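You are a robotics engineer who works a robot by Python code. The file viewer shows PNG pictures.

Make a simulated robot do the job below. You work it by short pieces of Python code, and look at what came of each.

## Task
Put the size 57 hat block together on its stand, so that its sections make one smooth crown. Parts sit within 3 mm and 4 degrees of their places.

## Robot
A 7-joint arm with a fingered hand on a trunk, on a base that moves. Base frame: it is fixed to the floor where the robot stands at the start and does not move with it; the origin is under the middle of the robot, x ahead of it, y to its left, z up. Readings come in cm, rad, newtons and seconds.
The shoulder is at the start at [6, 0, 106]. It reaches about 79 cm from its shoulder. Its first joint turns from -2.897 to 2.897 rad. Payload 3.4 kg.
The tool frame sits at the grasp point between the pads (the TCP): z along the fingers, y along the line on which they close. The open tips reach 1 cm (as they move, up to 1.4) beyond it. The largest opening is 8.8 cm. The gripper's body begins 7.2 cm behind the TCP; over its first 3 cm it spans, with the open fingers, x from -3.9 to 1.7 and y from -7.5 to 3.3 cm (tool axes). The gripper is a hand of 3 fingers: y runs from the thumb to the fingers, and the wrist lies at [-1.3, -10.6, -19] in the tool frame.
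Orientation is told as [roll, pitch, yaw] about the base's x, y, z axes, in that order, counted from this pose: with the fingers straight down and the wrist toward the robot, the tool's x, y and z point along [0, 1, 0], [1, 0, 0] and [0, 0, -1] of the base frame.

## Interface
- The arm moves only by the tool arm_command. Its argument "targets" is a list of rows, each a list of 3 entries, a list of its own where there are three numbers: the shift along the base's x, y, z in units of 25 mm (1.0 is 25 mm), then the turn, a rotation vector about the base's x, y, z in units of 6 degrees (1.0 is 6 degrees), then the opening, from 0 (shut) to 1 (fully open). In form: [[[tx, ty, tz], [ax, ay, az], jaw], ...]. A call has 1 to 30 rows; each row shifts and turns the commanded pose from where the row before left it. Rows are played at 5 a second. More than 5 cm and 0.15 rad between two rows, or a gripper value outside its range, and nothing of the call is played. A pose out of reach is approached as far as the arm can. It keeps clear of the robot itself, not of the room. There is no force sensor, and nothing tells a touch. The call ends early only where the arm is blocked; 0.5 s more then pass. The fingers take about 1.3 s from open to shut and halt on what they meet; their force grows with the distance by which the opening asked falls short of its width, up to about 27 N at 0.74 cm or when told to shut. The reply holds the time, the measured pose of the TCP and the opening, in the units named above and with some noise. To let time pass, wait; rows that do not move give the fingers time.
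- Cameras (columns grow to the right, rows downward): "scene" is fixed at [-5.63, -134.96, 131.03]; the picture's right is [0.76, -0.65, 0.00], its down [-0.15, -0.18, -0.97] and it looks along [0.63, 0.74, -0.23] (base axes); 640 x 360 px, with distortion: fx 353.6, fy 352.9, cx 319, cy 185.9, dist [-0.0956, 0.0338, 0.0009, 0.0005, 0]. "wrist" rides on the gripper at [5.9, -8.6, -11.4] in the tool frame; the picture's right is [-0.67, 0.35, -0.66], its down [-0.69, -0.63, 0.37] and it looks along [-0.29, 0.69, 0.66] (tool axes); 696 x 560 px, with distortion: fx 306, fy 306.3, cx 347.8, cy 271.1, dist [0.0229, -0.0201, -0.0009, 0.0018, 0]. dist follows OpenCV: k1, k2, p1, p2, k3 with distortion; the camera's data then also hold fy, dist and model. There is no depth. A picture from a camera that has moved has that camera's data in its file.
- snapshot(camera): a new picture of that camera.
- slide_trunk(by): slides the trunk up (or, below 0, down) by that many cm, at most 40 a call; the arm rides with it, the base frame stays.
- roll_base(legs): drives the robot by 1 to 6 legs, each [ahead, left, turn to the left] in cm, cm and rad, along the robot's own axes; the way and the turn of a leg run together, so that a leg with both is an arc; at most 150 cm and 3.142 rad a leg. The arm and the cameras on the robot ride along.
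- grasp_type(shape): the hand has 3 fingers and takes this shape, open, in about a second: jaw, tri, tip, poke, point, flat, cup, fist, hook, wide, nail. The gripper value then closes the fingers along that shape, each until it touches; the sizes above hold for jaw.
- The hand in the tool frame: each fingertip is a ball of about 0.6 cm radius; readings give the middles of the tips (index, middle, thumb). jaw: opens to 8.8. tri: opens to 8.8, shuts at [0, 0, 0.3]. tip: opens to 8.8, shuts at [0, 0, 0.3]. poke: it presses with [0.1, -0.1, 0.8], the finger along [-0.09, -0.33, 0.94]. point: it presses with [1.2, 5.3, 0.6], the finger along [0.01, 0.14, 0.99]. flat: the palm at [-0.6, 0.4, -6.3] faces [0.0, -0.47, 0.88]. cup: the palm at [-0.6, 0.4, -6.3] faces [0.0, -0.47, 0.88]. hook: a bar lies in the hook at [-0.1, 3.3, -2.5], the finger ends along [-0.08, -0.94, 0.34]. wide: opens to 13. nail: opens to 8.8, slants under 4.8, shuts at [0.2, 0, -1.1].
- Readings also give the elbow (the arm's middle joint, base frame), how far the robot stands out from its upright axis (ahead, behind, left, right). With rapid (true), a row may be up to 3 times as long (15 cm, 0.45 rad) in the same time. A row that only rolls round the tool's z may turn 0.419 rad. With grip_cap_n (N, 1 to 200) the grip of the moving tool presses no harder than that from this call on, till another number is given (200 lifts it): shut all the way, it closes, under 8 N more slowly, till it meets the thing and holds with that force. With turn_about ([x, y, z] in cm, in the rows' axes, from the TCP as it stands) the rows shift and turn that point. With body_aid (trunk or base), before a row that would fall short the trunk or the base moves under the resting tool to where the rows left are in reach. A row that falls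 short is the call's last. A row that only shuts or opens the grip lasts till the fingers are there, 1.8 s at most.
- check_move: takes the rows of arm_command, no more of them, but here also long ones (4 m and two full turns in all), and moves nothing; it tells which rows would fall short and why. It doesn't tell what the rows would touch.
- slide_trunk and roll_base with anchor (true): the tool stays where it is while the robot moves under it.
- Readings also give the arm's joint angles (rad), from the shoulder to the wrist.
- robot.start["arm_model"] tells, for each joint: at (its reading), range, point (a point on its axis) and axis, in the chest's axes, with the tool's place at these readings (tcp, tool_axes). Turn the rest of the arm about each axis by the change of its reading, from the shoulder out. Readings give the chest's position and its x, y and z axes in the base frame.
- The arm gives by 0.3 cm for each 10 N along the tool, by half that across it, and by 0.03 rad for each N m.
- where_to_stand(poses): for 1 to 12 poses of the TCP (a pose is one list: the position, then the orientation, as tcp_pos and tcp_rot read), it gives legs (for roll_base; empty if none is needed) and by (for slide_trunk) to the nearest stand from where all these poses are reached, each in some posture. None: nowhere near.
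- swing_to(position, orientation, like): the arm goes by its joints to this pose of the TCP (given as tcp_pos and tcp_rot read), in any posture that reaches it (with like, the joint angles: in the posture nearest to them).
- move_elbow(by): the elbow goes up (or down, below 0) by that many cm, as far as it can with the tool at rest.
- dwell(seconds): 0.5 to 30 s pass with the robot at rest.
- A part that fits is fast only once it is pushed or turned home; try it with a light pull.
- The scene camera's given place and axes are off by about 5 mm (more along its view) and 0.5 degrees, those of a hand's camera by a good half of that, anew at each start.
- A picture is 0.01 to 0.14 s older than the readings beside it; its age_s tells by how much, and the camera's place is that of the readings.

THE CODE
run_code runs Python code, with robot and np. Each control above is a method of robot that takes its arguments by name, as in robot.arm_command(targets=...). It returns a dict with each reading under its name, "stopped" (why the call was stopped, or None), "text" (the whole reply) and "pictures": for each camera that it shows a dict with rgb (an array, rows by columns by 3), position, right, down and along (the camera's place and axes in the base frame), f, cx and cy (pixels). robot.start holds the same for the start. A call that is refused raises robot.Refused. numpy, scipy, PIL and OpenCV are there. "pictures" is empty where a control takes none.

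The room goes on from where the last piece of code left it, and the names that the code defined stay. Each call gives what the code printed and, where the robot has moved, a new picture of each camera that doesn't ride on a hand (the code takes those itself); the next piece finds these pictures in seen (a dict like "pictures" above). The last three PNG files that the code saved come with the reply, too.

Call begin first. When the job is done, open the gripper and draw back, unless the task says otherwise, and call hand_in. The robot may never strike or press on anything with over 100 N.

Request:
begin()

```text
The code runs in /workdir/runs/start0.
clock: 0.0
tcp_pos: [6.05, -25.53, 117.95]
tcp_rot: [0.0, 0.0, 0.001]
gripper_width: 8.76
shape: jaw
fingertips: [[0.46, 4.91, 0.15], [-0.91, 4.97, 0.28], [0.0, -4.97, 0.1]]
joint angles: [0.487, -0.567, -0.974, 1.738, 0.176, 1.628, -1.386]
elbow: [-6.18, 3.36, 129.05]
trunk travel left (down, up): [-53.3, 5.7]
robot x, y, heading: [0.19, 0.17, 0.005]
stands out: [26.3, 27.9, 26.6, 31.0]
chest position: [-0.23, 0.04, 105.98]
chest axes: [[1.0, 0.0, 0.0012], [0.0, 1.0, -0.0003], [-0.0012, 0.0003, 1.0]]
at 0 s; pictures: scene
```

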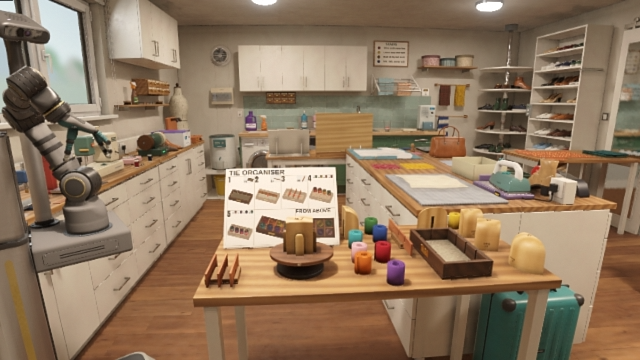

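```python
from PIL import Image
import cv2
print(robot.start.keys())
for k,v in robot.start.items():
    if k not in('pictures',): print(k, v)
p=robot.start['pictures']['scene']
print({k:v for k,v in p.items() if k!='rgb'})
im=Image.fromarray(p['rgb']); im.crop((180,150,580,330)).resize((1600,720),Image.LANCZOS).save('a.png')
r=robot.snapshot(camera='wrist'); w=r['pictures']['wrist']; Image.fromarray(w['rgb']).save('w.png')
print({k:v for k,v in w.items() if k!='rgb'})
```

```text
dict_keys(['stopped', 'text', 'clock', 'tcp_pos', 'tcp_rot', 'gripper_width', 'shape', 'fingertips', 'joint angles', 'elbow', 'trunk travel left (down, up)', 'robot x, y, heading', 'stands out', 'chest position', 'chest axes', 'pictures', 'arm_model'])
stopped None
text clock: 0.0
tcp_pos: [6.05, -25.53, 117.95]
tcp_rot: [0.0, 0.0, 0.001]
gripper_width: 8.76
shape: jaw
fingertips: [[0.46, 4.91, 0.15], [-0.91, 4.97, 0.28], [0.0, -4.97, 0.1]]
joint angles: [0.487, -0.567, -0.974, 1.738, 0.176, 1.628, -1.386]
elbow: [-6.18, 3.36, 129.05]
trunk travel left (down, up): [-53.3, 5.7]
robot x, y, heading: [0.19, 0.17, 0.005]
stands out: [26.3, 27.9, 26.6, 31.0]
chest position: [-0.23, 0.04, 105.98]
chest axes: [[1.0, 0.0, 0.0012], [0.0, 1.0, -0.0003], [-0.0012, 0.0003, 1.0]]
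clock 0.0
tcp_pos [6.05, -25.53, 117.95]
tcp_rot [0.0, 0.0, 0.001]
gripper_width 8.76
shape jaw
fingertips [[0.46, 4.91, 0.15], [-0.91, 4.97, 0.28], [0.0, -4.97, 0.1]]
joint angles [0.487, -0.567, -0.974, 1.738, 0.176, 1.628, -1.386]
elbow [-6.18, 3.36, 129.05]
trunk travel left (down, up) [-53.3, 5.7]
robot x, y, heading [0.19, 0.17, 0.005]
stands out [26.3, 27.9, 26.6, 31.0]
chest position [-0.23, 0.04, 105.98]
chest axes [[1.0, 0.0, 0.0012], [0.0, 1.0, -0.0003], [-0.0012, 0.0003, 1.0]]
arm_model {'at': [0.48625, -0.56723, -0.97459, 1.7387, 0.17575, 1.62892, -1.38632], 'range': [[-2.86234, 2.86234], [-1.46608, 2.05949], [-2.56563, 2.56563], [0.03491, 2.56563], [-2.86234, 2.86234], [-2.00713, 2.00713], [-3.00197, 3.00197]], 'point': [[6.11, -0.02, -15.32], [6.13, -0.03, 0.03], [2.43, 1.93, 6.62], [-6.1, 3.24, 23.04], [-6.58, -6.21, 27.61], [-4.24, -26.94, 30.91], [-0.03, -26.94, 25.32]], 'axis': [[-0.0012, 0.0003, -1.0], [0.4674, 0.8841, -0.0004], [-0.474, 0.2509, 0.844], [0.8799, 0.1701, 0.4436], [0.111, -0.9815, 0.1562], [0.7856, 0.1829, 0.5911], [0.6012, 0.0001, -0.7991]], 'slides': [False, False, False, False, False, False, False], 'tcp': [6.34, -25.67, 11.92], 'tool_axes': [[0.0004, 1.0, 0.0004], [1.0, -0.0003, -0.0007], [-0.0007, 0.0004, -1.0]]}
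{'position': array([  -5.63, -134.96,  131.03]), 'right': array([ 0.7629, -0.6465,  0.    ]), 'down': array([-0.1493, -0.1762, -0.973 ]), 'along': array([ 0.629 ,  0.7423, -0.231 ]), 'f': 353.6, 'cx': 319.0, 'cy': 185.9, 'fy': 352.9, 'dist': array([-0.0956,  0.0338,  0.0009,  0.0005,  0.    ]), 'model': 'radial', 'age_s': 0.042}
{'position': array([ -2.62, -20.  , 129.18]), 'right': array([ 0.3468, -0.6708,  0.6556]), 'down': array([-0.6295, -0.6846, -0.3675]), 'along': array([ 0.6953, -0.2852, -0.6597]), 'f': 306.0, 'cx': 347.8, 'cy': 271.1, 'fy': 306.3, 'dist': array([ 0.0229, -0.0201, -0.0009,  0.0018,  0.    ]), 'model': 'radial', 'age_s': 0.05}
at 0 s; pictures: a.png, w.png
```

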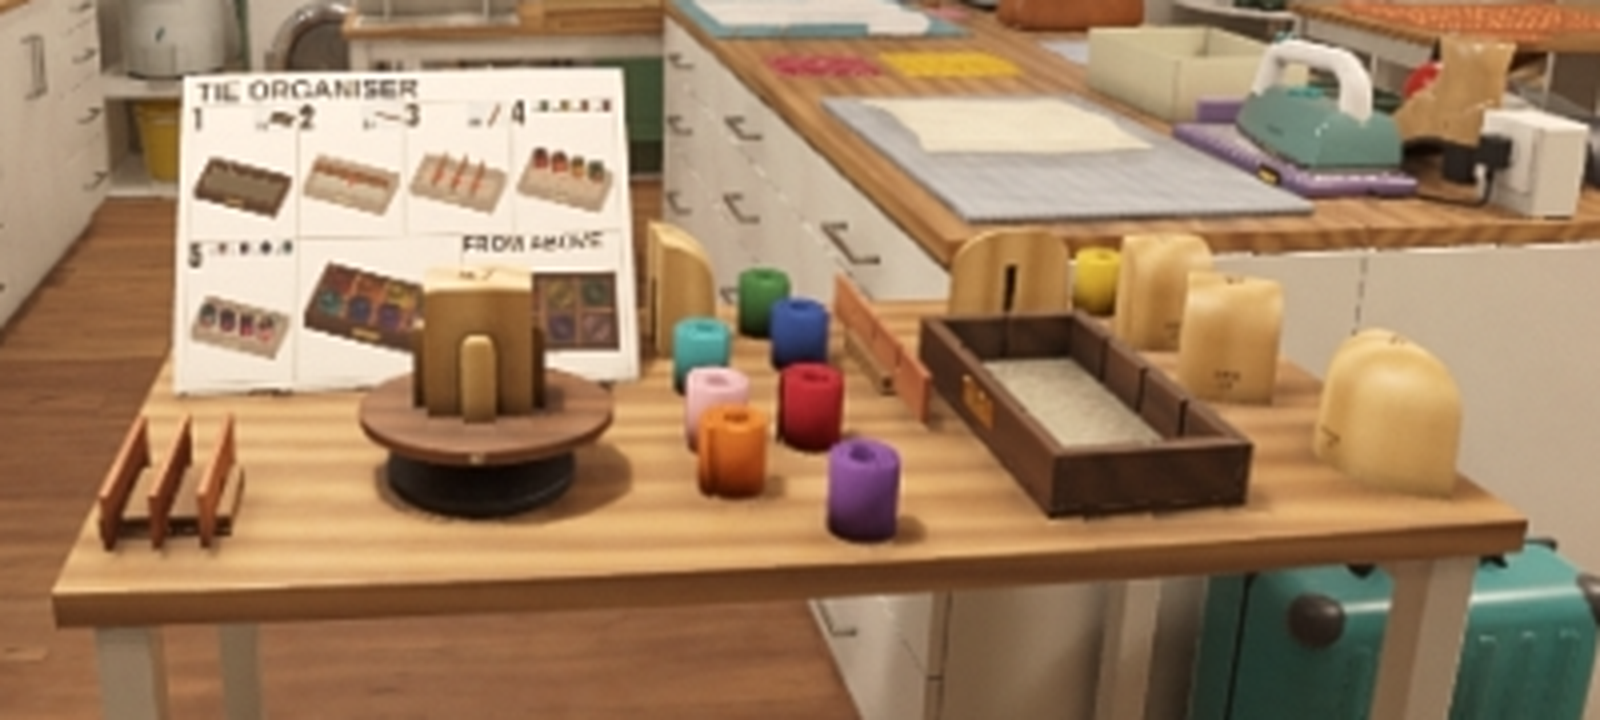

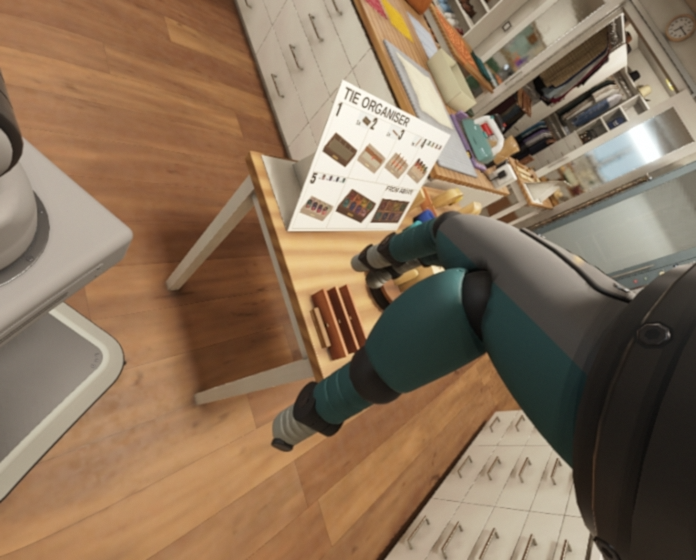

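```python
from scipy.spatial.transform import Rotation as Rot
def Kof(p): return np.array([[p['f'],0,p['cx']],[0,p.get('fy',p['f']),p['cy']],[0,0,1.]])
def ray(p,u,v):
    x=cv2.undistortPoints(np.array([[[u,v]]],float),Kof(p),np.array(p['dist'],float))[0,0]
    d=x[0]*p['right']+x[1]*p['down']+p['along']
    return np.array(p['position'],float), d/np.linalg.norm(d)
def onz(p,u,v,z):
    o,d=ray(p,u,v); return o+d*(z-o[2])/d[2]
def proj(p,X):
    X=np.atleast_2d(np.array(X,float))-p['position']
    R=np.array([p['right'],p['down'],p['along']])
    return cv2.projectPoints(X@R.T,np.zeros(3),np.zeros(3),Kof(p),np.array(p['dist'],float))[0][:,0]
def tri(obs):
    A=np.zeros((3,3));b=np.zeros(3);rs=[]
    for p,u,v in obs:
        o,d=ray(p,u,v);M=np.eye(3)-np.outer(d,d);A+=M;b+=M@o;rs.append((o,M))
    X=np.linalg.solve(A,b)
    return X,[round(float(np.linalg.norm(M@(X-o))),2) for o,M in rs]
np.set_printoptions(precision=2,suppress=True,linewidth=150)
S0=p;W0=w
print(tri([(S0,193.5,298),(W0,323,381)]))
print(tri([(S0,226,169),(W0,344,81)]))
print(tri([(S0,223.5,248),(W0,289,231)]))
for z in (72,75,78):
  print(z,[onz(S0,*uv,z) for uv in [(193.5,298),(561,280),(228,226),(480,225)]])
  print([onz(W0,*uv,z) for uv in [(323,381),(250,152)]])
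```

```text
(array([ 23.24, -48.01,  79.43]), [0.13, 0.13])
(array([ 51.99, -12.64, 106.71]), [0.09, 0.09])
(array([ 43.68, -24.36,  80.85]), [0.21, 0.21])
72 [array([ 27.23, -35.61,  72.  ]), array([ 127.69, -107.78,   72.  ]), array([65.77, 18.48, 72.  ]), array([161.78, -61.8 ,  72.  ])]
[array([ 27.28, -52.23,  72.  ]), array([62.58, -4.76, 72.  ])]
75 [array([ 25.56, -40.66,  75.  ]), array([ 120.91, -109.16,   75.  ]), array([62.14, 10.68, 75.  ]), array([153.27, -65.51,  75.  ])]
[array([ 25.71, -50.54,  75.  ]), array([59.16, -5.56, 75.  ])]
78 [array([ 23.89, -45.71,  78.  ]), array([ 114.14, -110.54,   78.  ]), array([58.51,  2.88, 78.  ]), array([144.76, -69.23,  78.  ])]
[array([ 24.14, -48.85,  78.  ]), array([55.74, -6.36, 78.  ])]
at 0 s; pictures: none, as the robot has not moved
```

```python
ZT=79.5
c0=onz(S0,193.5,298,ZT);c1=onz(S0,561,280,ZT)
print(c0,c1,np.linalg.norm(c1-c0))
eu=(c1-c0)/np.linalg.norm(c1-c0);ev=np.array([-eu[1],eu[0],0]);print(np.degrees(np.arctan2(eu[1],eu[0])))
def uv(X): return np.array([(X-c0)@eu,(X-c0)@ev,X[2]])
for n,px in dict(stand_front=(300,278),A=(351,239),B=(432,236),C=(471,238),D=(487,250),E=(527,272),purple=(396,284),boxfl=(443,279),boxfr=(492,276),sheetl=(224,248),sheetr=(340,245),farleft=(228,226),far=(400,225),farright=(490,225)).items():
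    X=onz(S0,*px,ZT);print(n,X,uv(X))
print('robot',uv(np.array([0,0,0.])),'cam',uv(S0['position']))
for n,px in dict(island=(412,360),suit=(560,360),cabL=(76,360),cabL2=(200,215),isl2=(348,230)).items():
    X=onz(S0,*px,0);print(n,X,uv(X))
Image.fromarray(S0['rgb']).resize((1920,1080),Image.LANCZOS).save('a.png')
```

```text
[ 23.05 -48.23  79.5 ] [ 110.75 -111.23   79.5 ] 107.98477812583245
-35.694372006171555
stand_front [ 52.47 -57.53  79.5 ] [29.32  9.62 79.5 ]
A [ 86.54 -45.33  79.5 ] [49.87 39.4  79.5 ]
B [113.14 -64.28  79.5 ] [82.53 39.52 79.5 ]
C [122.88 -75.82  79.5 ] [97.17 35.84 79.5 ]
D [116.07 -85.45  79.5 ] [97.26 24.04 79.5 ]
E [ 108.57 -102.04   79.5 ] [100.85   6.2   79.5 ]
purple [ 71.51 -78.71  79.5 ] [57.14  3.51 79.5 ]
boxfl [ 84.56 -86.3   79.5 ] [72.17  4.97 79.5 ]
boxfr [ 97.58 -95.56  79.5 ] [88.15  5.05 79.5 ]
sheetl [ 44.84 -21.84  79.5 ] [ 2.3  34.15 79.5 ]
sheetr [ 79.22 -46.86  79.5 ] [44.82 33.89 79.5 ]
farleft [56.7  -1.02 79.5 ] [-0.22 57.97 79.5 ]
far [114.04 -47.84  79.5 ] [73.67 53.4  79.5 ]
farright [143.86 -74.07  79.5 ] [113.19  49.5   79.5 ]
robot [-46.86  25.72   0.  ] cam [ 27.31 -87.17 131.03]
island [131.83 -48.35   0.  ] [88.41 63.37  0.  ]
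suit [ 189.93 -101.92    0.  ] [166.85  53.76   0.  ]
cabL [-6.29 64.01  0.  ] [-89.32  74.04   0.  ]
cabL2 [144.19 263.     0.  ] [-83.21 323.44   0.  ]
isl2 [244.32 112.82   0.  ] [ 85.74 259.9    0.  ]
at 0 s; pictures: a.png
```

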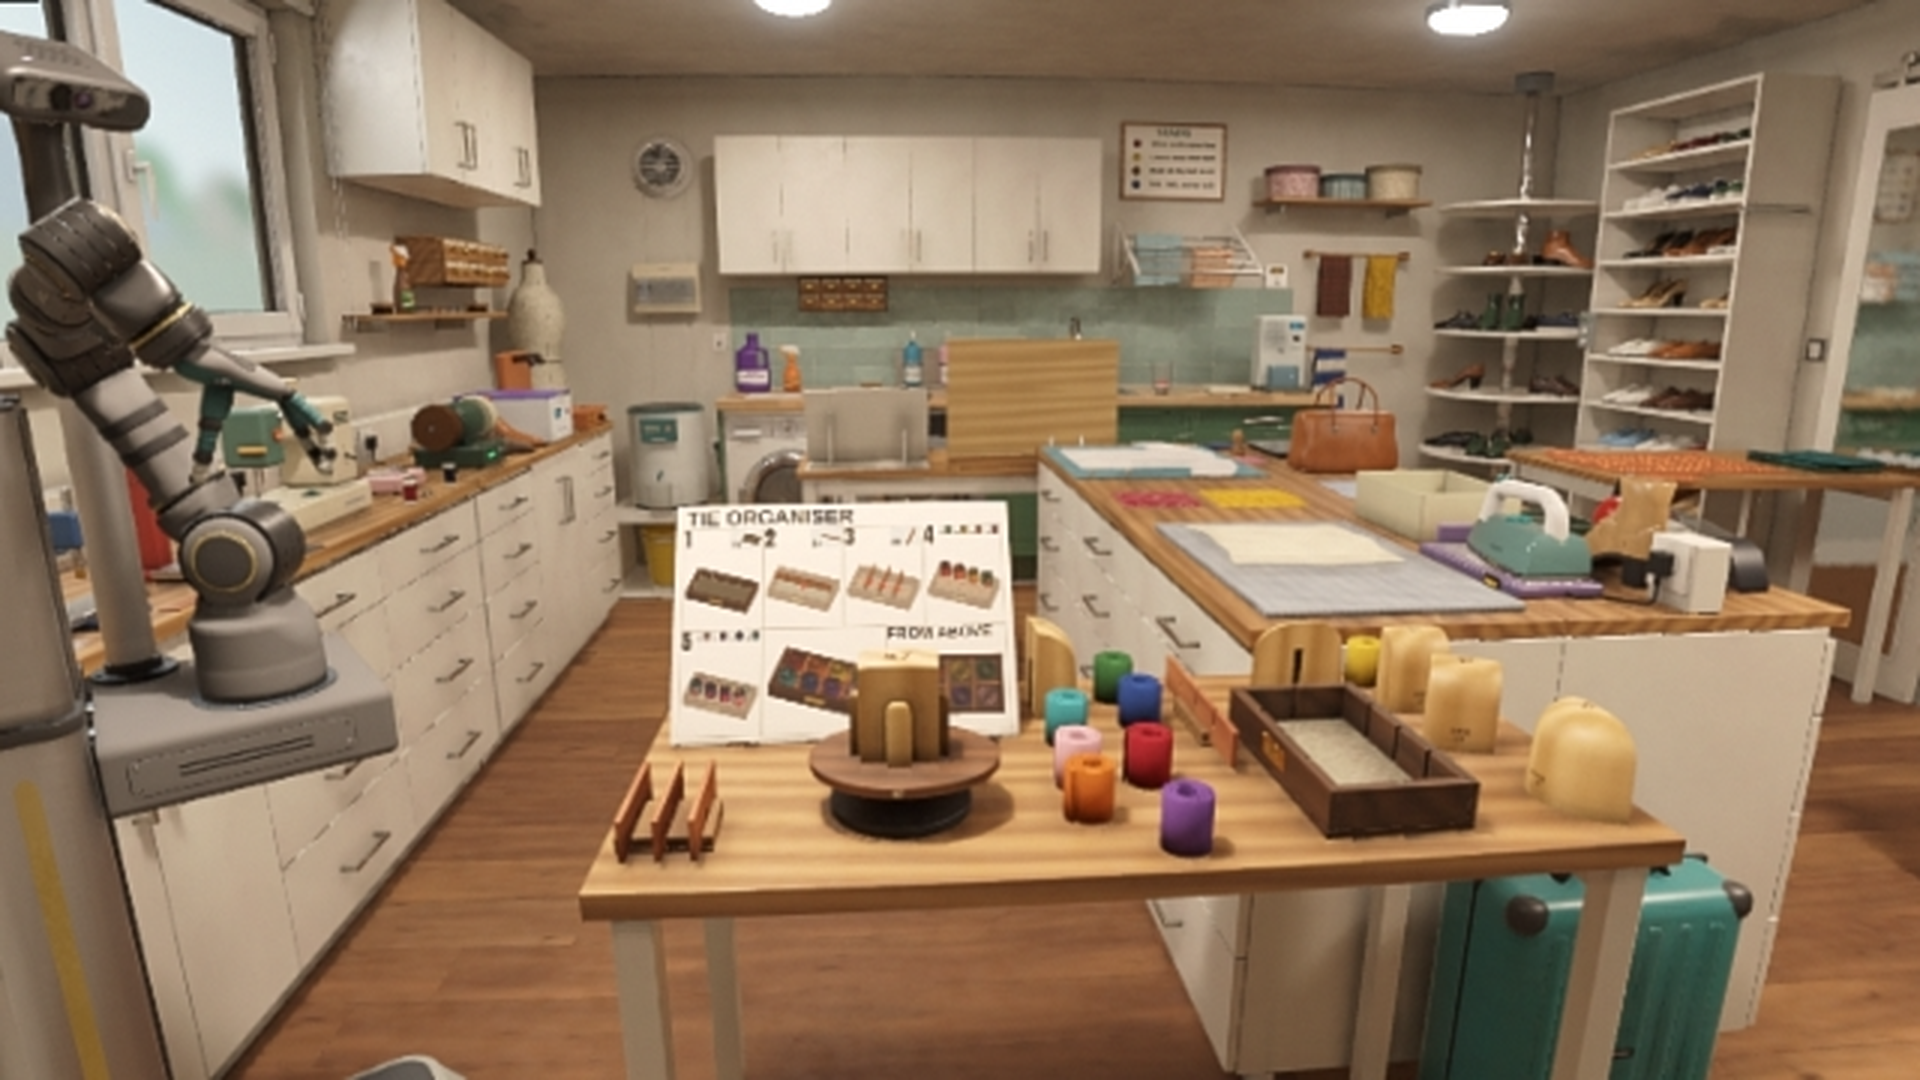

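```python
R0=np.array([[0,1,0],[1,0,0],[0,0,-1.]]).T
def rpy2R(r): return Rot.from_euler('xyz',r).as_matrix()@R0
def R2rpy(R): return Rot.from_matrix(R@R0.T).as_euler('xyz')
ST={'r':robot.start,'jaw':1.0}
def upd(r):
    if 'tcp_pos' in r: ST['r']=r
    return r
def pose():
    r=ST['r'];return np.array(r['tcp_pos'],float),rpy2R(r['tcp_rot'])
def brief(r=None):
    r=r or ST['r']
    print('t',r['clock'],'pos',r['tcp_pos'],'rot',r['tcp_rot'],'w',r['gripper_width'],'stop',r['stopped'],'\n  q',r['joint angles'],'base',r['robot x, y, heading'],'trunk',r['trunk travel left (down, up)'],'elbow',r['elbow'])
def mkrows(dp,drv,jaw,step=3.0,astep=0.12):
    n=max(1,int(np.ceil(max(np.linalg.norm(dp)/step,np.linalg.norm(drv)/astep))))
    return [[list(map(float,np.array(dp)/n/2.5)),list(map(float,np.array(drv)/n/np.radians(6))),float(jaw)] for _ in range(n)]
def play(rows,**kw):
    r=None
    for i in range(0,len(rows),30):
        r=upd(robot.arm_command(targets=rows[i:i+30],**kw))
        if r['stopped']: print('STOPPED',r['stopped']);break
    return r
def delta(P=None,R=None):
    p0,Rc=pose()
    dp=np.zeros(3) if P is None else np.array(P,float)-p0
    drv=np.zeros(3) if R is None else Rot.from_matrix(R@Rc.T).as_rotvec()
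    return dp,drv
def goto(P=None,R=None,jaw=None,step=3.0,astep=0.12,**kw):
    if jaw is not None: ST['jaw']=jaw
    dp,drv=delta(P,R)
    return play(mkrows(dp,drv,ST['jaw'],step,astep),**kw)
def chk(P=None,R=None):
    dp,drv=delta(P,R)
    return robot.check_move(targets=mkrows(dp,drv,ST['jaw'],20,0.5))['text']
PICS={}
def snap(name,cam='wrist',save=True):
    r=robot.snapshot(camera=cam);p=r['pictures'][cam];upd(r);PICS[name]=p
    if save: Image.fromarray(p['rgb']).save(name+'.png')
    return p
def Rz(a): return Rot.from_euler('z',a,degrees=True).as_matrix()
print(chk(None,Rz(-70)@R0))
r=goto(None,Rz(-70)@R0);print(r['text']); print(r.keys())
snap('w1')
```

```text
every row is in reach
fingertips at the last pose, as now bent (base frame): [[8.3, -30.1, 117.7], [7.0, -30.6, 117.6], [4.5, -20.9, 117.8]]
clock: 4.2
tcp_pos: [6.13, -25.6, 118.04]
tcp_rot: [0.0, -0.003, -1.222]
gripper_width: 8.77
shape: jaw
fingertips: [[0.46, 4.91, 0.15], [-0.91, 4.97, 0.28], [0.0, -4.97, 0.1]]
joint angles: [1.546, -0.679, -0.154, 2.075, 0.199, 1.159, -0.497]
elbow: [4.9, 13.62, 128.35]
joints allow a turn about the tool's z of: [2.443, -1.745]
trunk travel left (down, up): [-53.3, 5.7]
robot x, y, heading: [0.19, 0.17, 0.005]
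stands out: [26.3, 27.9, 26.6, 32.2]
chest position: [-0.2, 0.06, 105.94]
chest axes: [[1.0, 0.0, 0.0009], [0.0, 1.0, -0.0005], [-0.0009, 0.0005, 1.0]]
dict_keys(['stopped', 'text', 'clock', 'tcp_pos', 'tcp_rot', 'gripper_width', 'shape', 'fingertips', 'joint angles', 'elbow', "joints allow a turn about the tool's z of", 'trunk travel left (down, up)', 'robot x, y, heading', 'stands out', 'chest position', 'chest axes', 'pictures'])
at 4 s; pictures: scene, w1.png
```

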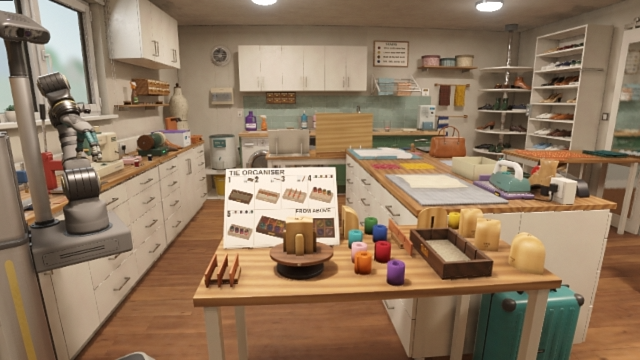

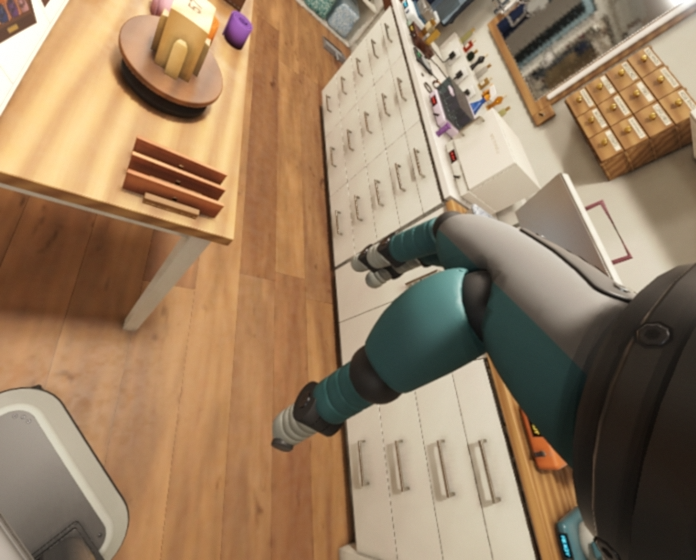

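```python
p=PICS['w1']
for px in [(322,110),(333,265),(345,420),(354,540),(130,329),(340,548),(320,40),(350,45)]:
    X=onz(p,*px,0);print(px,X,uv(X))
for px in [(446,200),(485,360),(530,540),(392,2)]:
    X=onz(p,*px,90);print(px,X,uv(X))
print(uv(onz(p,232,240,ZT)),uv(onz(p,253,2,ZT)),uv(onz(p,2,183,ZT)))
```

```text
(322, 110) [ 122.66 -235.52    0.  ] [190.17 -93.99   0.  ]
(333, 265) [  10.83 -153.71    0.  ] [ 51.62 -92.8    0.  ]
(345, 420) [ -58.97 -103.32    0.  ] [-34.47 -92.6    0.  ]
(354, 540) [-96.91 -75.57   0.  ] [-81.47 -92.2    0.  ]
(130, 329) [ 27.07 -46.9    0.  ] [2.49 3.43 0.  ]
(340, 548) [-92.69 -68.74   0.  ] [-82.03 -84.19   0.  ]
(320, 40) [ 199.92 -296.43    0.  ] [288.46 -98.38   0.  ]
(350, 45) [ 207.23 -354.5     0.  ] [ 328.27 -141.28    0.  ]
(446, 200) [   9.22 -123.86   90.  ] [ 32.89 -69.49  90.  ]
(485, 360) [-33.13 -89.65  90.  ] [-21.46 -66.42  90.  ]
(530, 540) [-63.12 -66.28  90.  ] [-59.45 -64.94  90.  ]
(392, 2) [ 110.94 -196.39   90.  ] [157.83 -69.04  90.  ]
[ 0.09 -0.33 79.5 ] [82.06 -1.22 79.5 ] [-1.01 29.17 79.5 ]
at 4 s; pictures: none, as the robot has not moved
```

```python
TH=np.arctan2(eu[1],eu[0])
def T(u,v,z): return np.array([*(c0+u*eu+v*ev)[:2],z])
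def base():
    b=ST['r']['robot x, y, heading'];return np.array(b,float)
def leg_to(u,v):
    b=base();d=T(u,v,0)[:2]-b[:2];c,s=np.cos(b[2]),np.sin(b[2])
    return [float(c*d[0]+s*d[1]),float(-s*d[0]+c*d[1]),0.]
def bstate():
    b=base();print('base uv',uv(np.array([b[0],b[1],0]))[:2],'hd',np.degrees(b[2]-TH),ST['r']['stands out'],ST['r']['stopped'])
upd(robot.roll_base(legs=[leg_to(-42,-20)]));bstate()
upd(robot.roll_base(legs=[[0,0,float(TH+np.pi/2-base()[2])]]));bstate()
upd(robot.roll_base(legs=[leg_to(-40,-41)]));bstate()
snap('w1');brief()
```

```text
base uv [-41.86 -20.15] hd 35.40789310860614 [28.0, 27.1, 28.1, 32.2] None
base uv [-41.97 -19.92] hd 90.18265832311285 [26.8, 27.7, 27.2, 32.2] None
base uv [-39.97 -40.79] hd 89.95347520506051 [26.8, 26.8, 27.7, 32.2] None
t 11.9 pos [-8.88, -68.1, 118.01] rot [0.002, 0.0, -0.274] w 8.77 stop None 
  q [1.546, -0.679, -0.154, 2.075, 0.199, 1.159, -0.499] base [-33.21, -58.03, 0.947] trunk [-53.3, 5.7] elbow [-41.24, -45.93, 128.32]
at 12 s; pictures: scene, w1.png
```

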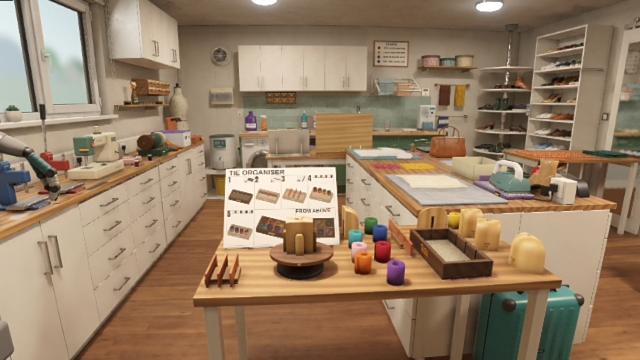

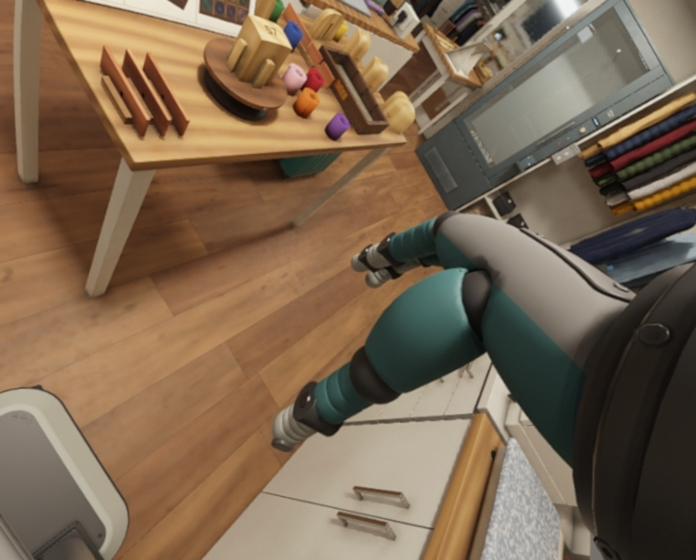

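```python
upd(robot.roll_base(legs=[leg_to(-38,-37)]));bstate()
upd(robot.roll_base(legs=[leg_to(62,-37)]));bstate()
snap('w2');brief()
```

```text
base uv [-38.11 -37.47] hd 90.0107709845736 [26.3, 27.0, 26.4, 32.1] None
base uv [ 61.34 -38.2 ] hd 88.29189759918113 [26.2, 27.0, 27.6, 32.1] None
t 18.1 pos [74.51, -125.73, 118.04] rot [0.001, -0.003, -0.304] w 8.77 stop None 
  q [1.546, -0.679, -0.154, 2.075, 0.199, 1.159, -0.497] base [50.58, -115.04, 0.918] trunk [-53.3, 5.7] elbow [42.7, -102.41, 128.29]
at 18 s; pictures: scene, w2.png
```

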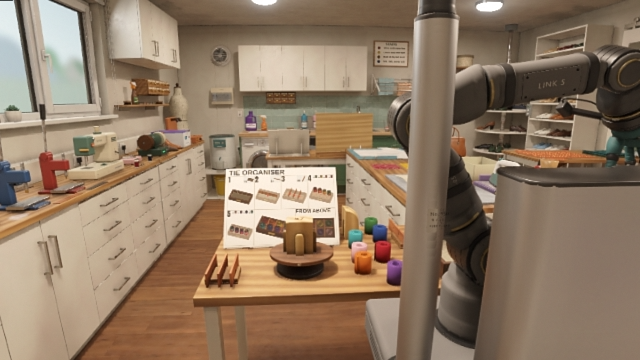

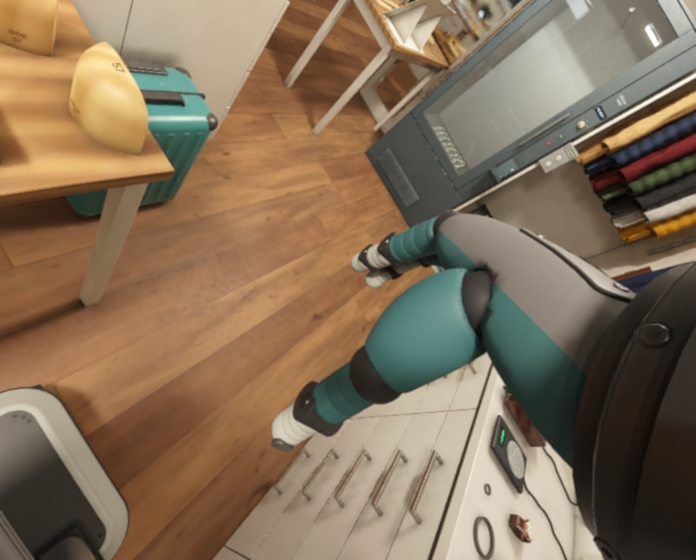

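```python
THd=np.degrees(TH)
def RT(yaw,pitch=0,roll=0): return Rz(THd+yaw)@Rot.from_euler('xy',[roll,pitch],degrees=True).as_matrix()@R0
def where():
    P,R=pose();e=Rot.from_matrix(Rz(-THd)@R@R0.T).as_euler('xyz',degrees=True)
    print('tcp uv',uv(P),'rpy',e,'w',ST['r']['gripper_width'],'q',ST['r']['joint angles'],'stop',ST['r']['stopped'],'t',ST['r']['clock'])
print(chk(T(92,-3,110),RT(70)))
goto(T(92,-3,110),RT(70));where()
snap('w3')
```

```text
every row is in reach
fingertips at the last pose, as now bent (base frame): [[99.9, -101.3, 109.7], [100.7, -102.4, 109.6], [92.0, -107.3, 109.8]]
tcp uv [ 92.17  -2.89 109.95] rpy [ 0.06  0.   69.84] w 8.77 q [1.052, -0.016, 0.106, 1.798, 0.482, 0.869, -0.848] stop None t 21.4
at 21 s; pictures: scene, w3.png
```

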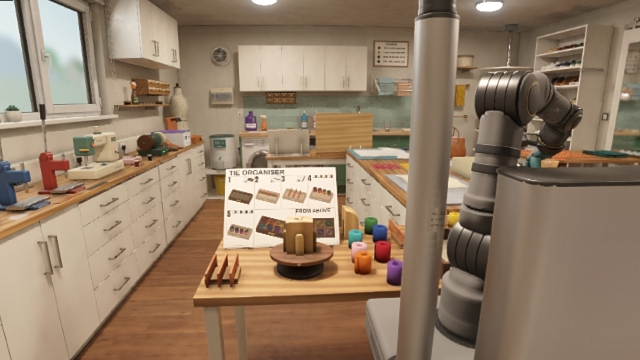

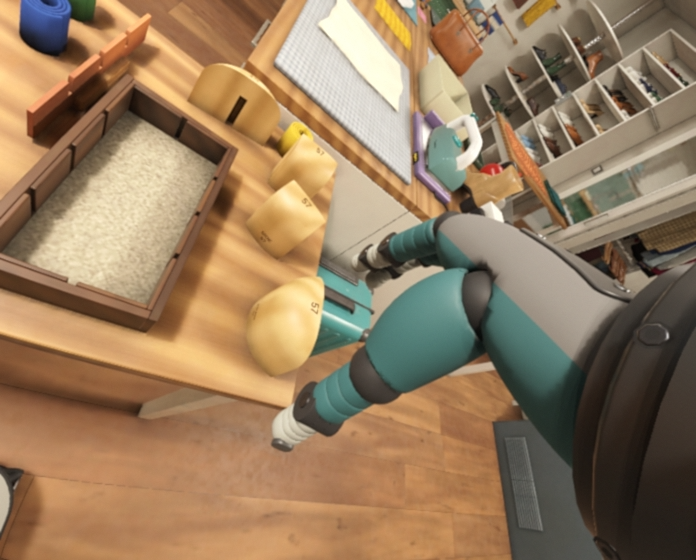

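```python
def view(p,X,half=12,size=700,up=(0,0,1)):
    """virtual upright camera aimed at X; half = half-width in cm at X"""
    o=np.array(p['position'],float);a=np.array(X,float)-o;D=np.linalg.norm(a);a/=D
    r=np.cross(a,up);r/=np.linalg.norm(r);d=np.cross(a,r)
    f=size/2*D/half
    uu,vv=np.meshgrid(np.arange(size),np.arange(size))
    dirs=((uu-size/2)/f)[...,None]*r+((vv-size/2)/f)[...,None]*d+a
    c=dirs@np.array([p['right'],p['down'],p['along']]).T
    x=c[...,0]/c[...,2];y=c[...,1]/c[...,2];k1,k2,p1,p2,k3=p['dist'];r2=x*x+y*y;g=1+k1*r2+k2*r2*r2
    xd=x*g+2*p1*x*y+p2*(r2+2*x*x);yd=y*g+p1*(r2+2*y*y)+2*p2*x*y
    img=cv2.remap(p['rgb'],(xd*p['f']+p['cx']).astype('f4'),(yd*p['fy']+p['cy']).astype('f4'),cv2.INTER_CUBIC)
    return dict(rgb=img,position=o,right=r,down=d,along=a,f=f,fy=f,cx=size/2,cy=size/2,dist=np.zeros(5))
def save(v,name):
    if isinstance(v,list): Image.fromarray(np.hstack([x['rgb'] if isinstance(x,dict) else x for x in v])).save(name+'.png')
    else: Image.fromarray(v['rgb'] if isinstance(v,dict) else v).save(name+'.png')
p=PICS['w3']
save([view(p,T(101,9,85),10),view(p,T(93,35,85),17)],'a')
goto(T(93,18,107),RT(65));where()
p=snap('w4')
save([view(p,T(97,27,85),10),view(p,T(90,40,85),15)],'b')
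```

```text
tcp uv [ 92.93  17.35 107.11] rpy [ 0.11  0.4  65.2 ] w 8.77 q [0.679, 0.6, 0.152, 1.065, 0.028, 0.848, -0.188] stop None t 23.6
at 24 s; pictures: scene, a.png, w4.png, b.png
```

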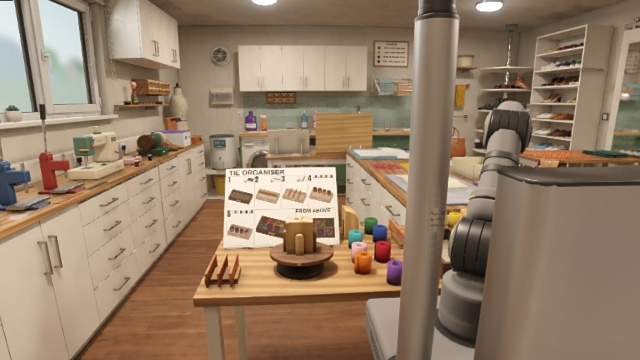

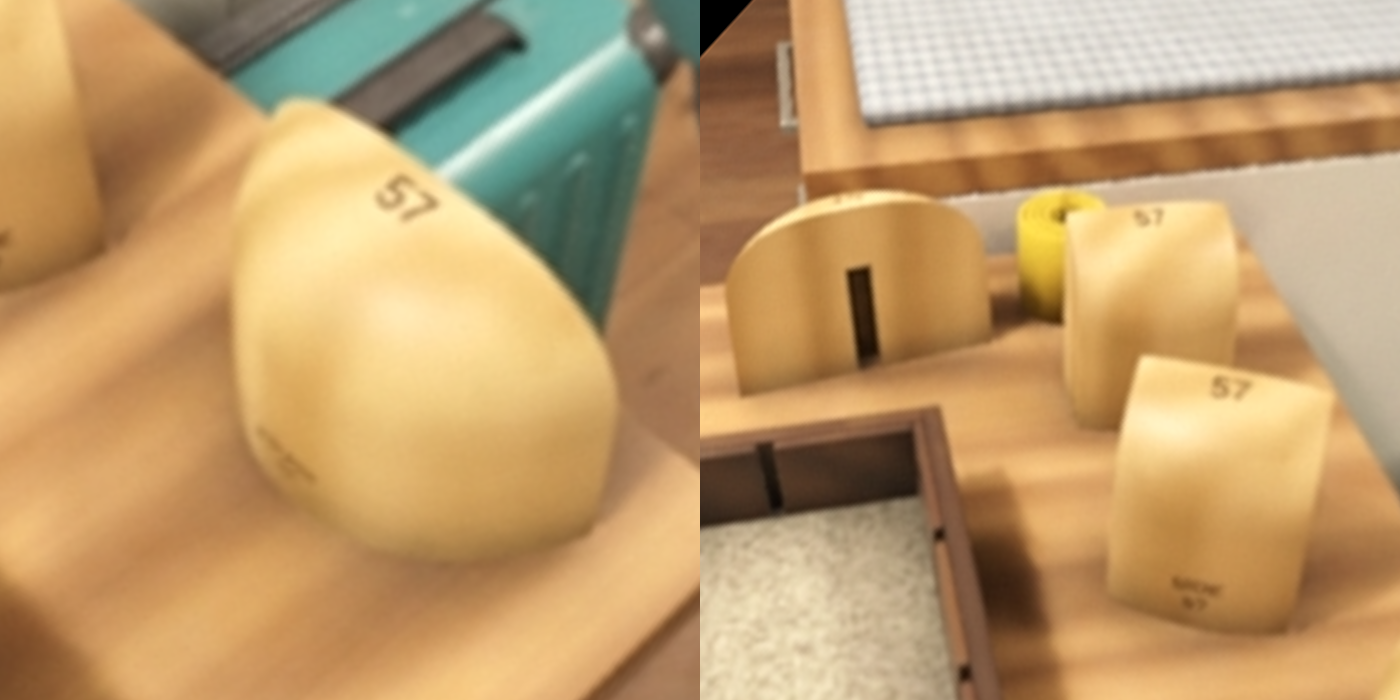

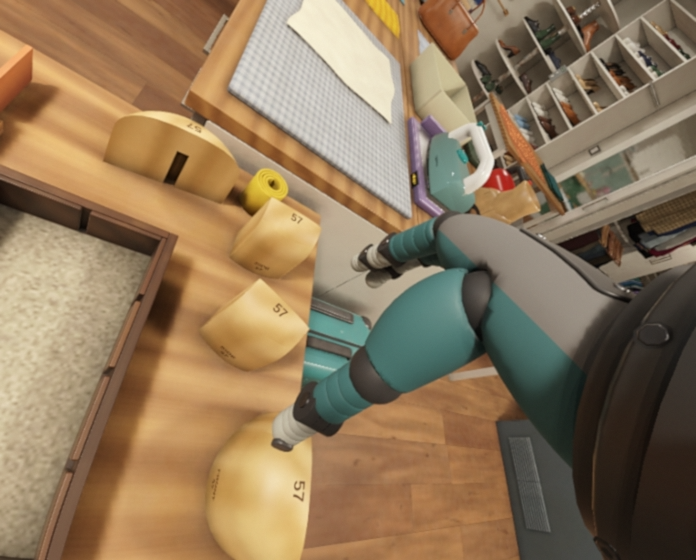

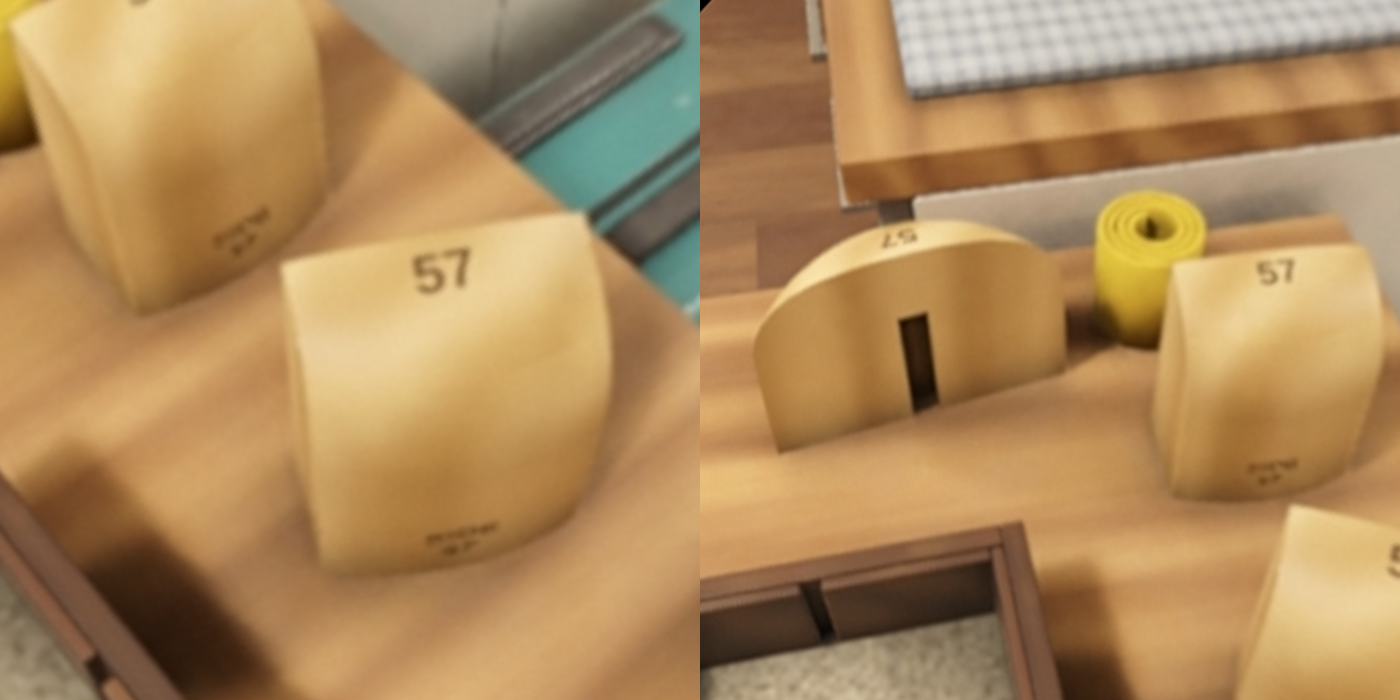

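```python
goto(T(60,18,110),RT(100));where()
p=snap('w5')
save([view(p,T(50,42,85),10)],'a')
goto(T(45,0,110),RT(115));where()
p=snap('w6')
```

```text
tcp uv [ 59.97  18.2  109.83] rpy [-0.4  -0.11 99.92] w 8.77 q [0.342, 0.243, 0.394, 1.511, 0.024, 0.764, -0.208] stop None t 26.5
tcp uv [ 44.9    0.17 109.88] rpy [ -0.23  -0.11 114.93] w 8.77 q [0.223, -0.403, 0.539, 2.105, 0.4, 0.764, -0.323] stop None t 28.8
at 29 s; pictures: scene, w5.png, a.png, w6.png
```

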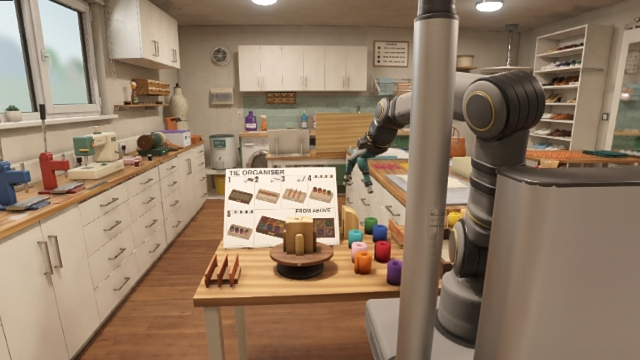

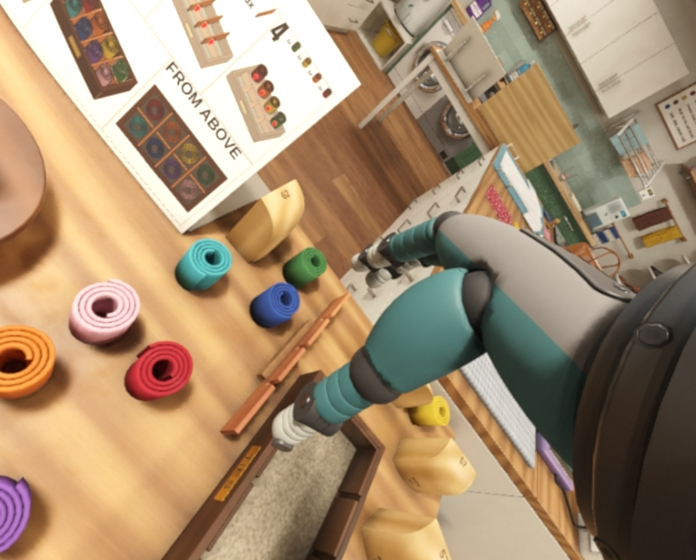

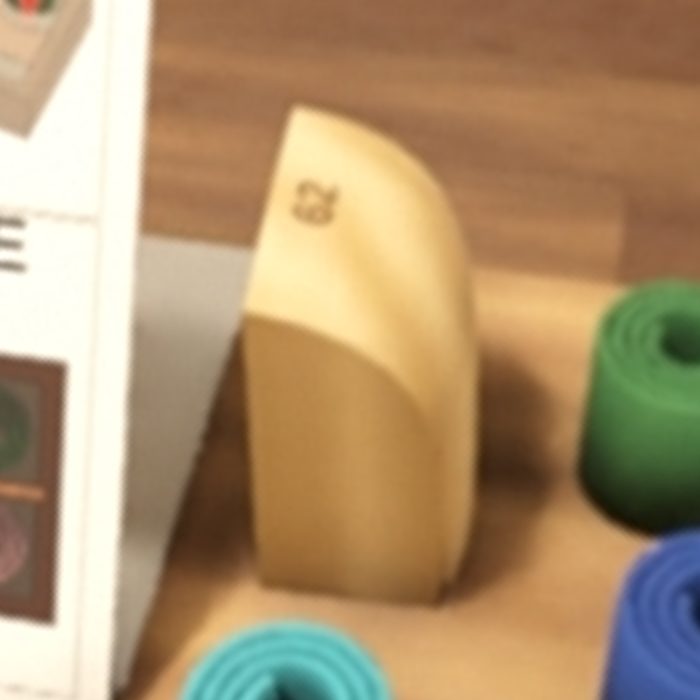

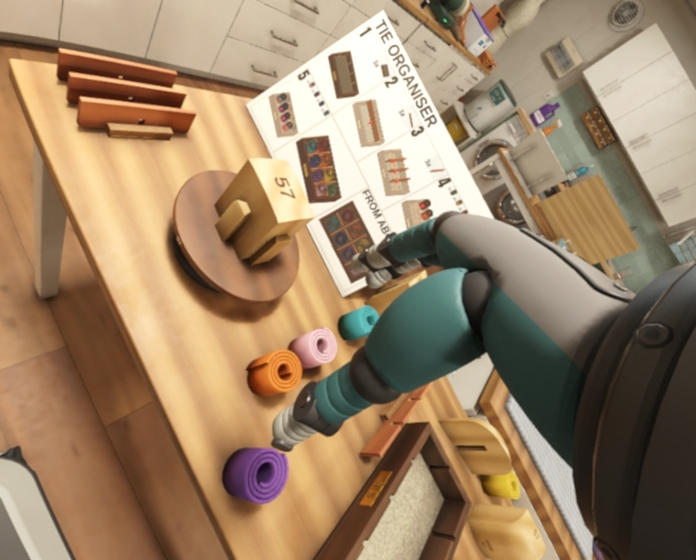

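```python
SC=T(29,17,91)
v1=view(PICS['w6'],SC,13)
goto(T(30,-3,104),RT(95));where();p=snap('s1');v2=view(p,SC,13)
save([v1,v2],'a')
goto(T(32,12,107),RT(120));where();p=snap('s2');v3=view(p,SC,13)
save([v3,view(seen['scene'],SC,13)],'b')
```

```text
tcp uv [ 29.9   -3.06 103.97] rpy [ 0.29 -0.17 95.05] w 8.77 q [-0.166, 0.08, 0.892, 1.913, -0.75, 0.895, 1.328] stop None t 31.4
tcp uv [ 32.45  12.23 107.31] rpy [  0.11  -0.06 120.21] w 8.77 q [0.07, 0.44, 0.873, 1.464, -0.56, 0.775, 0.37] stop None t 33.2
at 33 s; pictures: scene, a.png, s2.png, b.png
```

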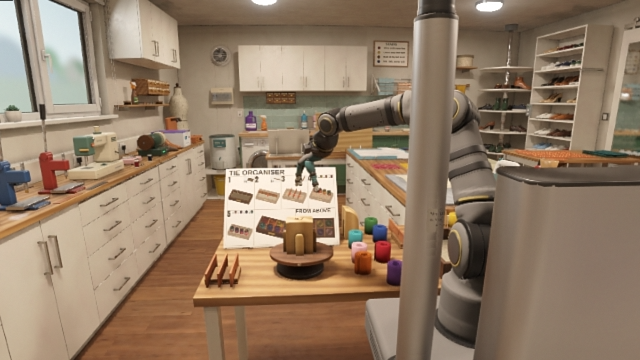

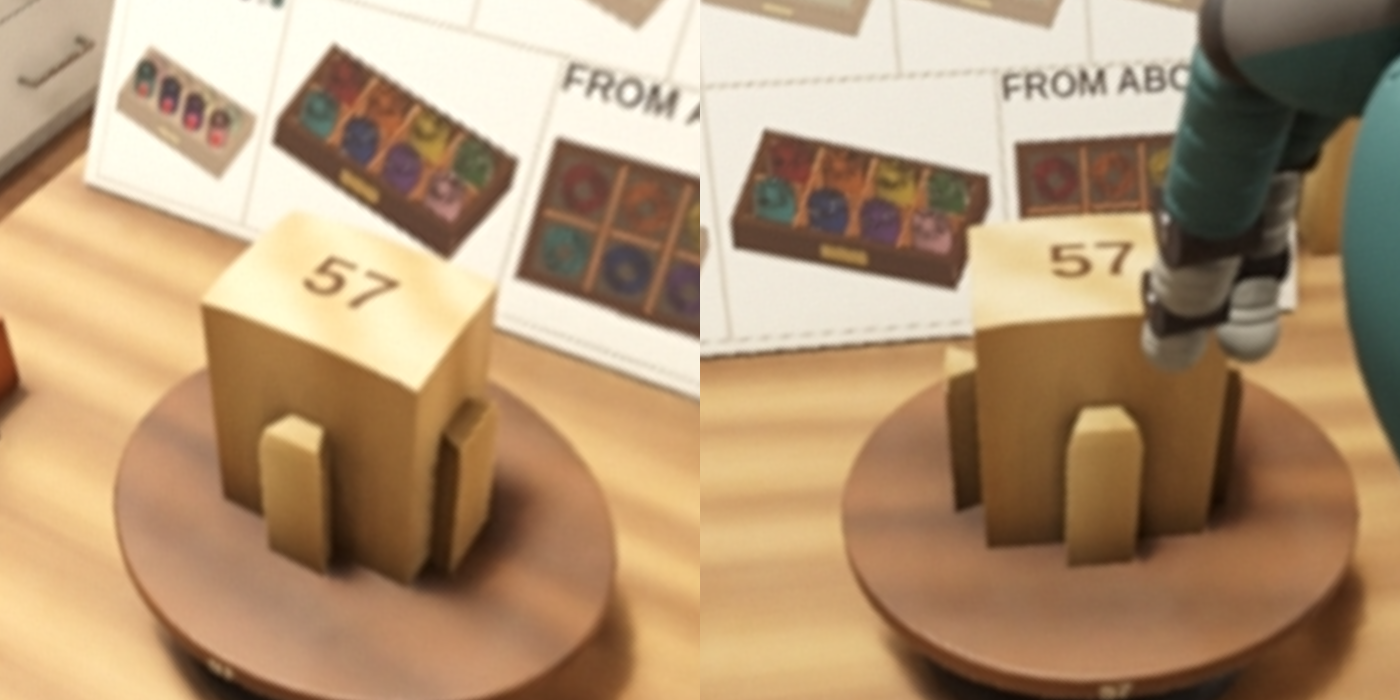

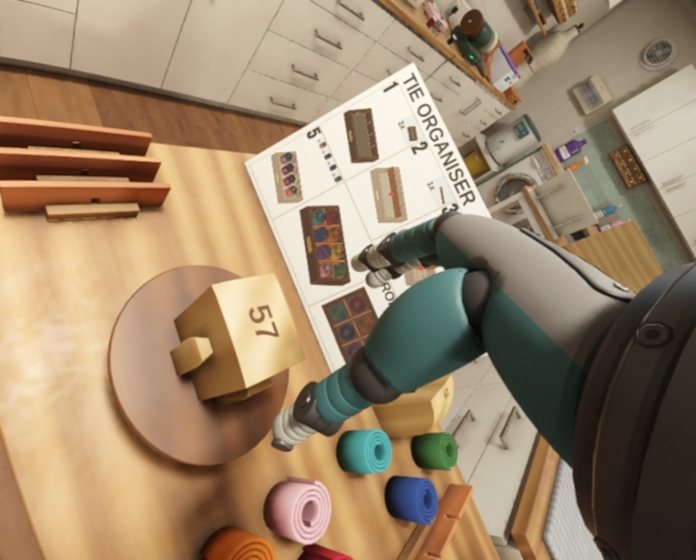

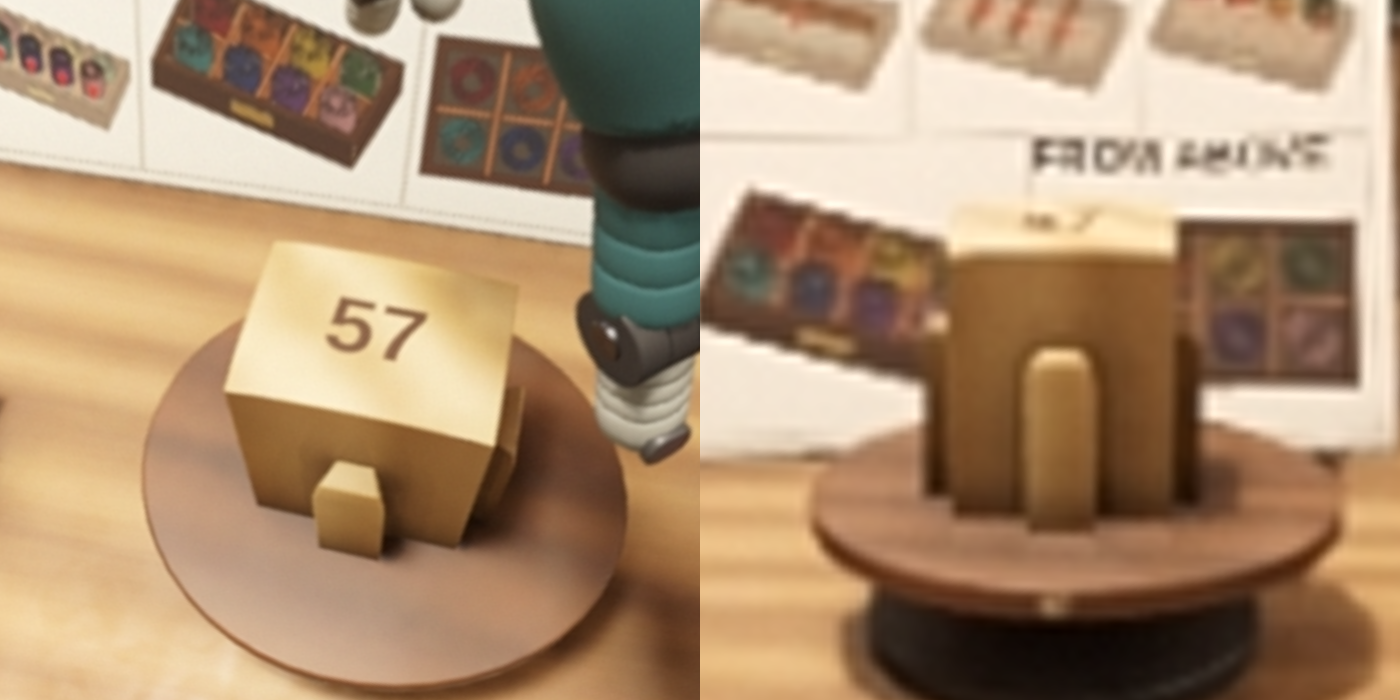

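```python
goto(T(42,0,112),RT(110));where()
upd(robot.roll_base(legs=[leg_to(36,-34)]));bstate();where()
def lookpose(X,az,dist=30,px=(230,170),pitch=0,roll=0):
    """tool pose (about vertical) so that X is at pixel px, seen along table azimuth az"""
    R=RT(0,pitch,roll)
    x=(px[0]-347.8)/306;y=(px[1]-271.1)/306.3
    d=x*np.array([-0.67,0.35,-0.66])+y*np.array([-0.69,-0.63,0.37])+np.array([-0.29,0.69,0.66]);d/=np.linalg.norm(d)
    db=R@d;a0=np.degrees(np.arctan2(db[1],db[0]))-THd
    R=RT(az-a0,pitch,roll)
    return np.array(X)-R@d*dist-R@np.array([5.9,-8.6,-11.4]),R
for az in (0,30,60,90,150,180,210):
    P,R=lookpose(SC,az,30);print(az,uv(P),chk(P,R)[:200].split('fingertips')[0])
```

```text
tcp uv [ 41.94  -0.   112.03] rpy [  0.11   0.11 109.72] w 8.77 q [0.298, -0.401, 0.696, 1.993, 0.293, 0.826, -0.061] stop None t 35.7
base uv [ 35.8  -34.19] hd 88.46378493772038 [44.3, 27.7, 28.0, 27.4] None
tcp uv [ 16.22   4.04 111.9 ] rpy [ -0.     0.11 109.66] w 8.77 q [0.298, -0.403, 0.695, 1.995, 0.295, 0.826, -0.063] stop None t 37.9
0 [ 14.71   9.15 100.87] every row is in reach

30 [ 20.55   3.05 100.87] every row is in reach

60 [ 28.65   0.7  100.87] every row is in reach

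90 [ 36.85   2.71 100.87] every row is in reach

150 [ 45.3   16.65 100.87] every row is in reach

180 [ 43.29  24.85 100.87] every row is in reach

210 [ 37.45  30.95 100.87] would fall short: row 4 (row 4: the arm is stretched; short by 7.5 cm and 0.297 rad; no clear posture reaches the last pose from here; it does with the base 20.0 cm ahead and 0.0 to the left; with bod
at 38 s; pictures: scene
```

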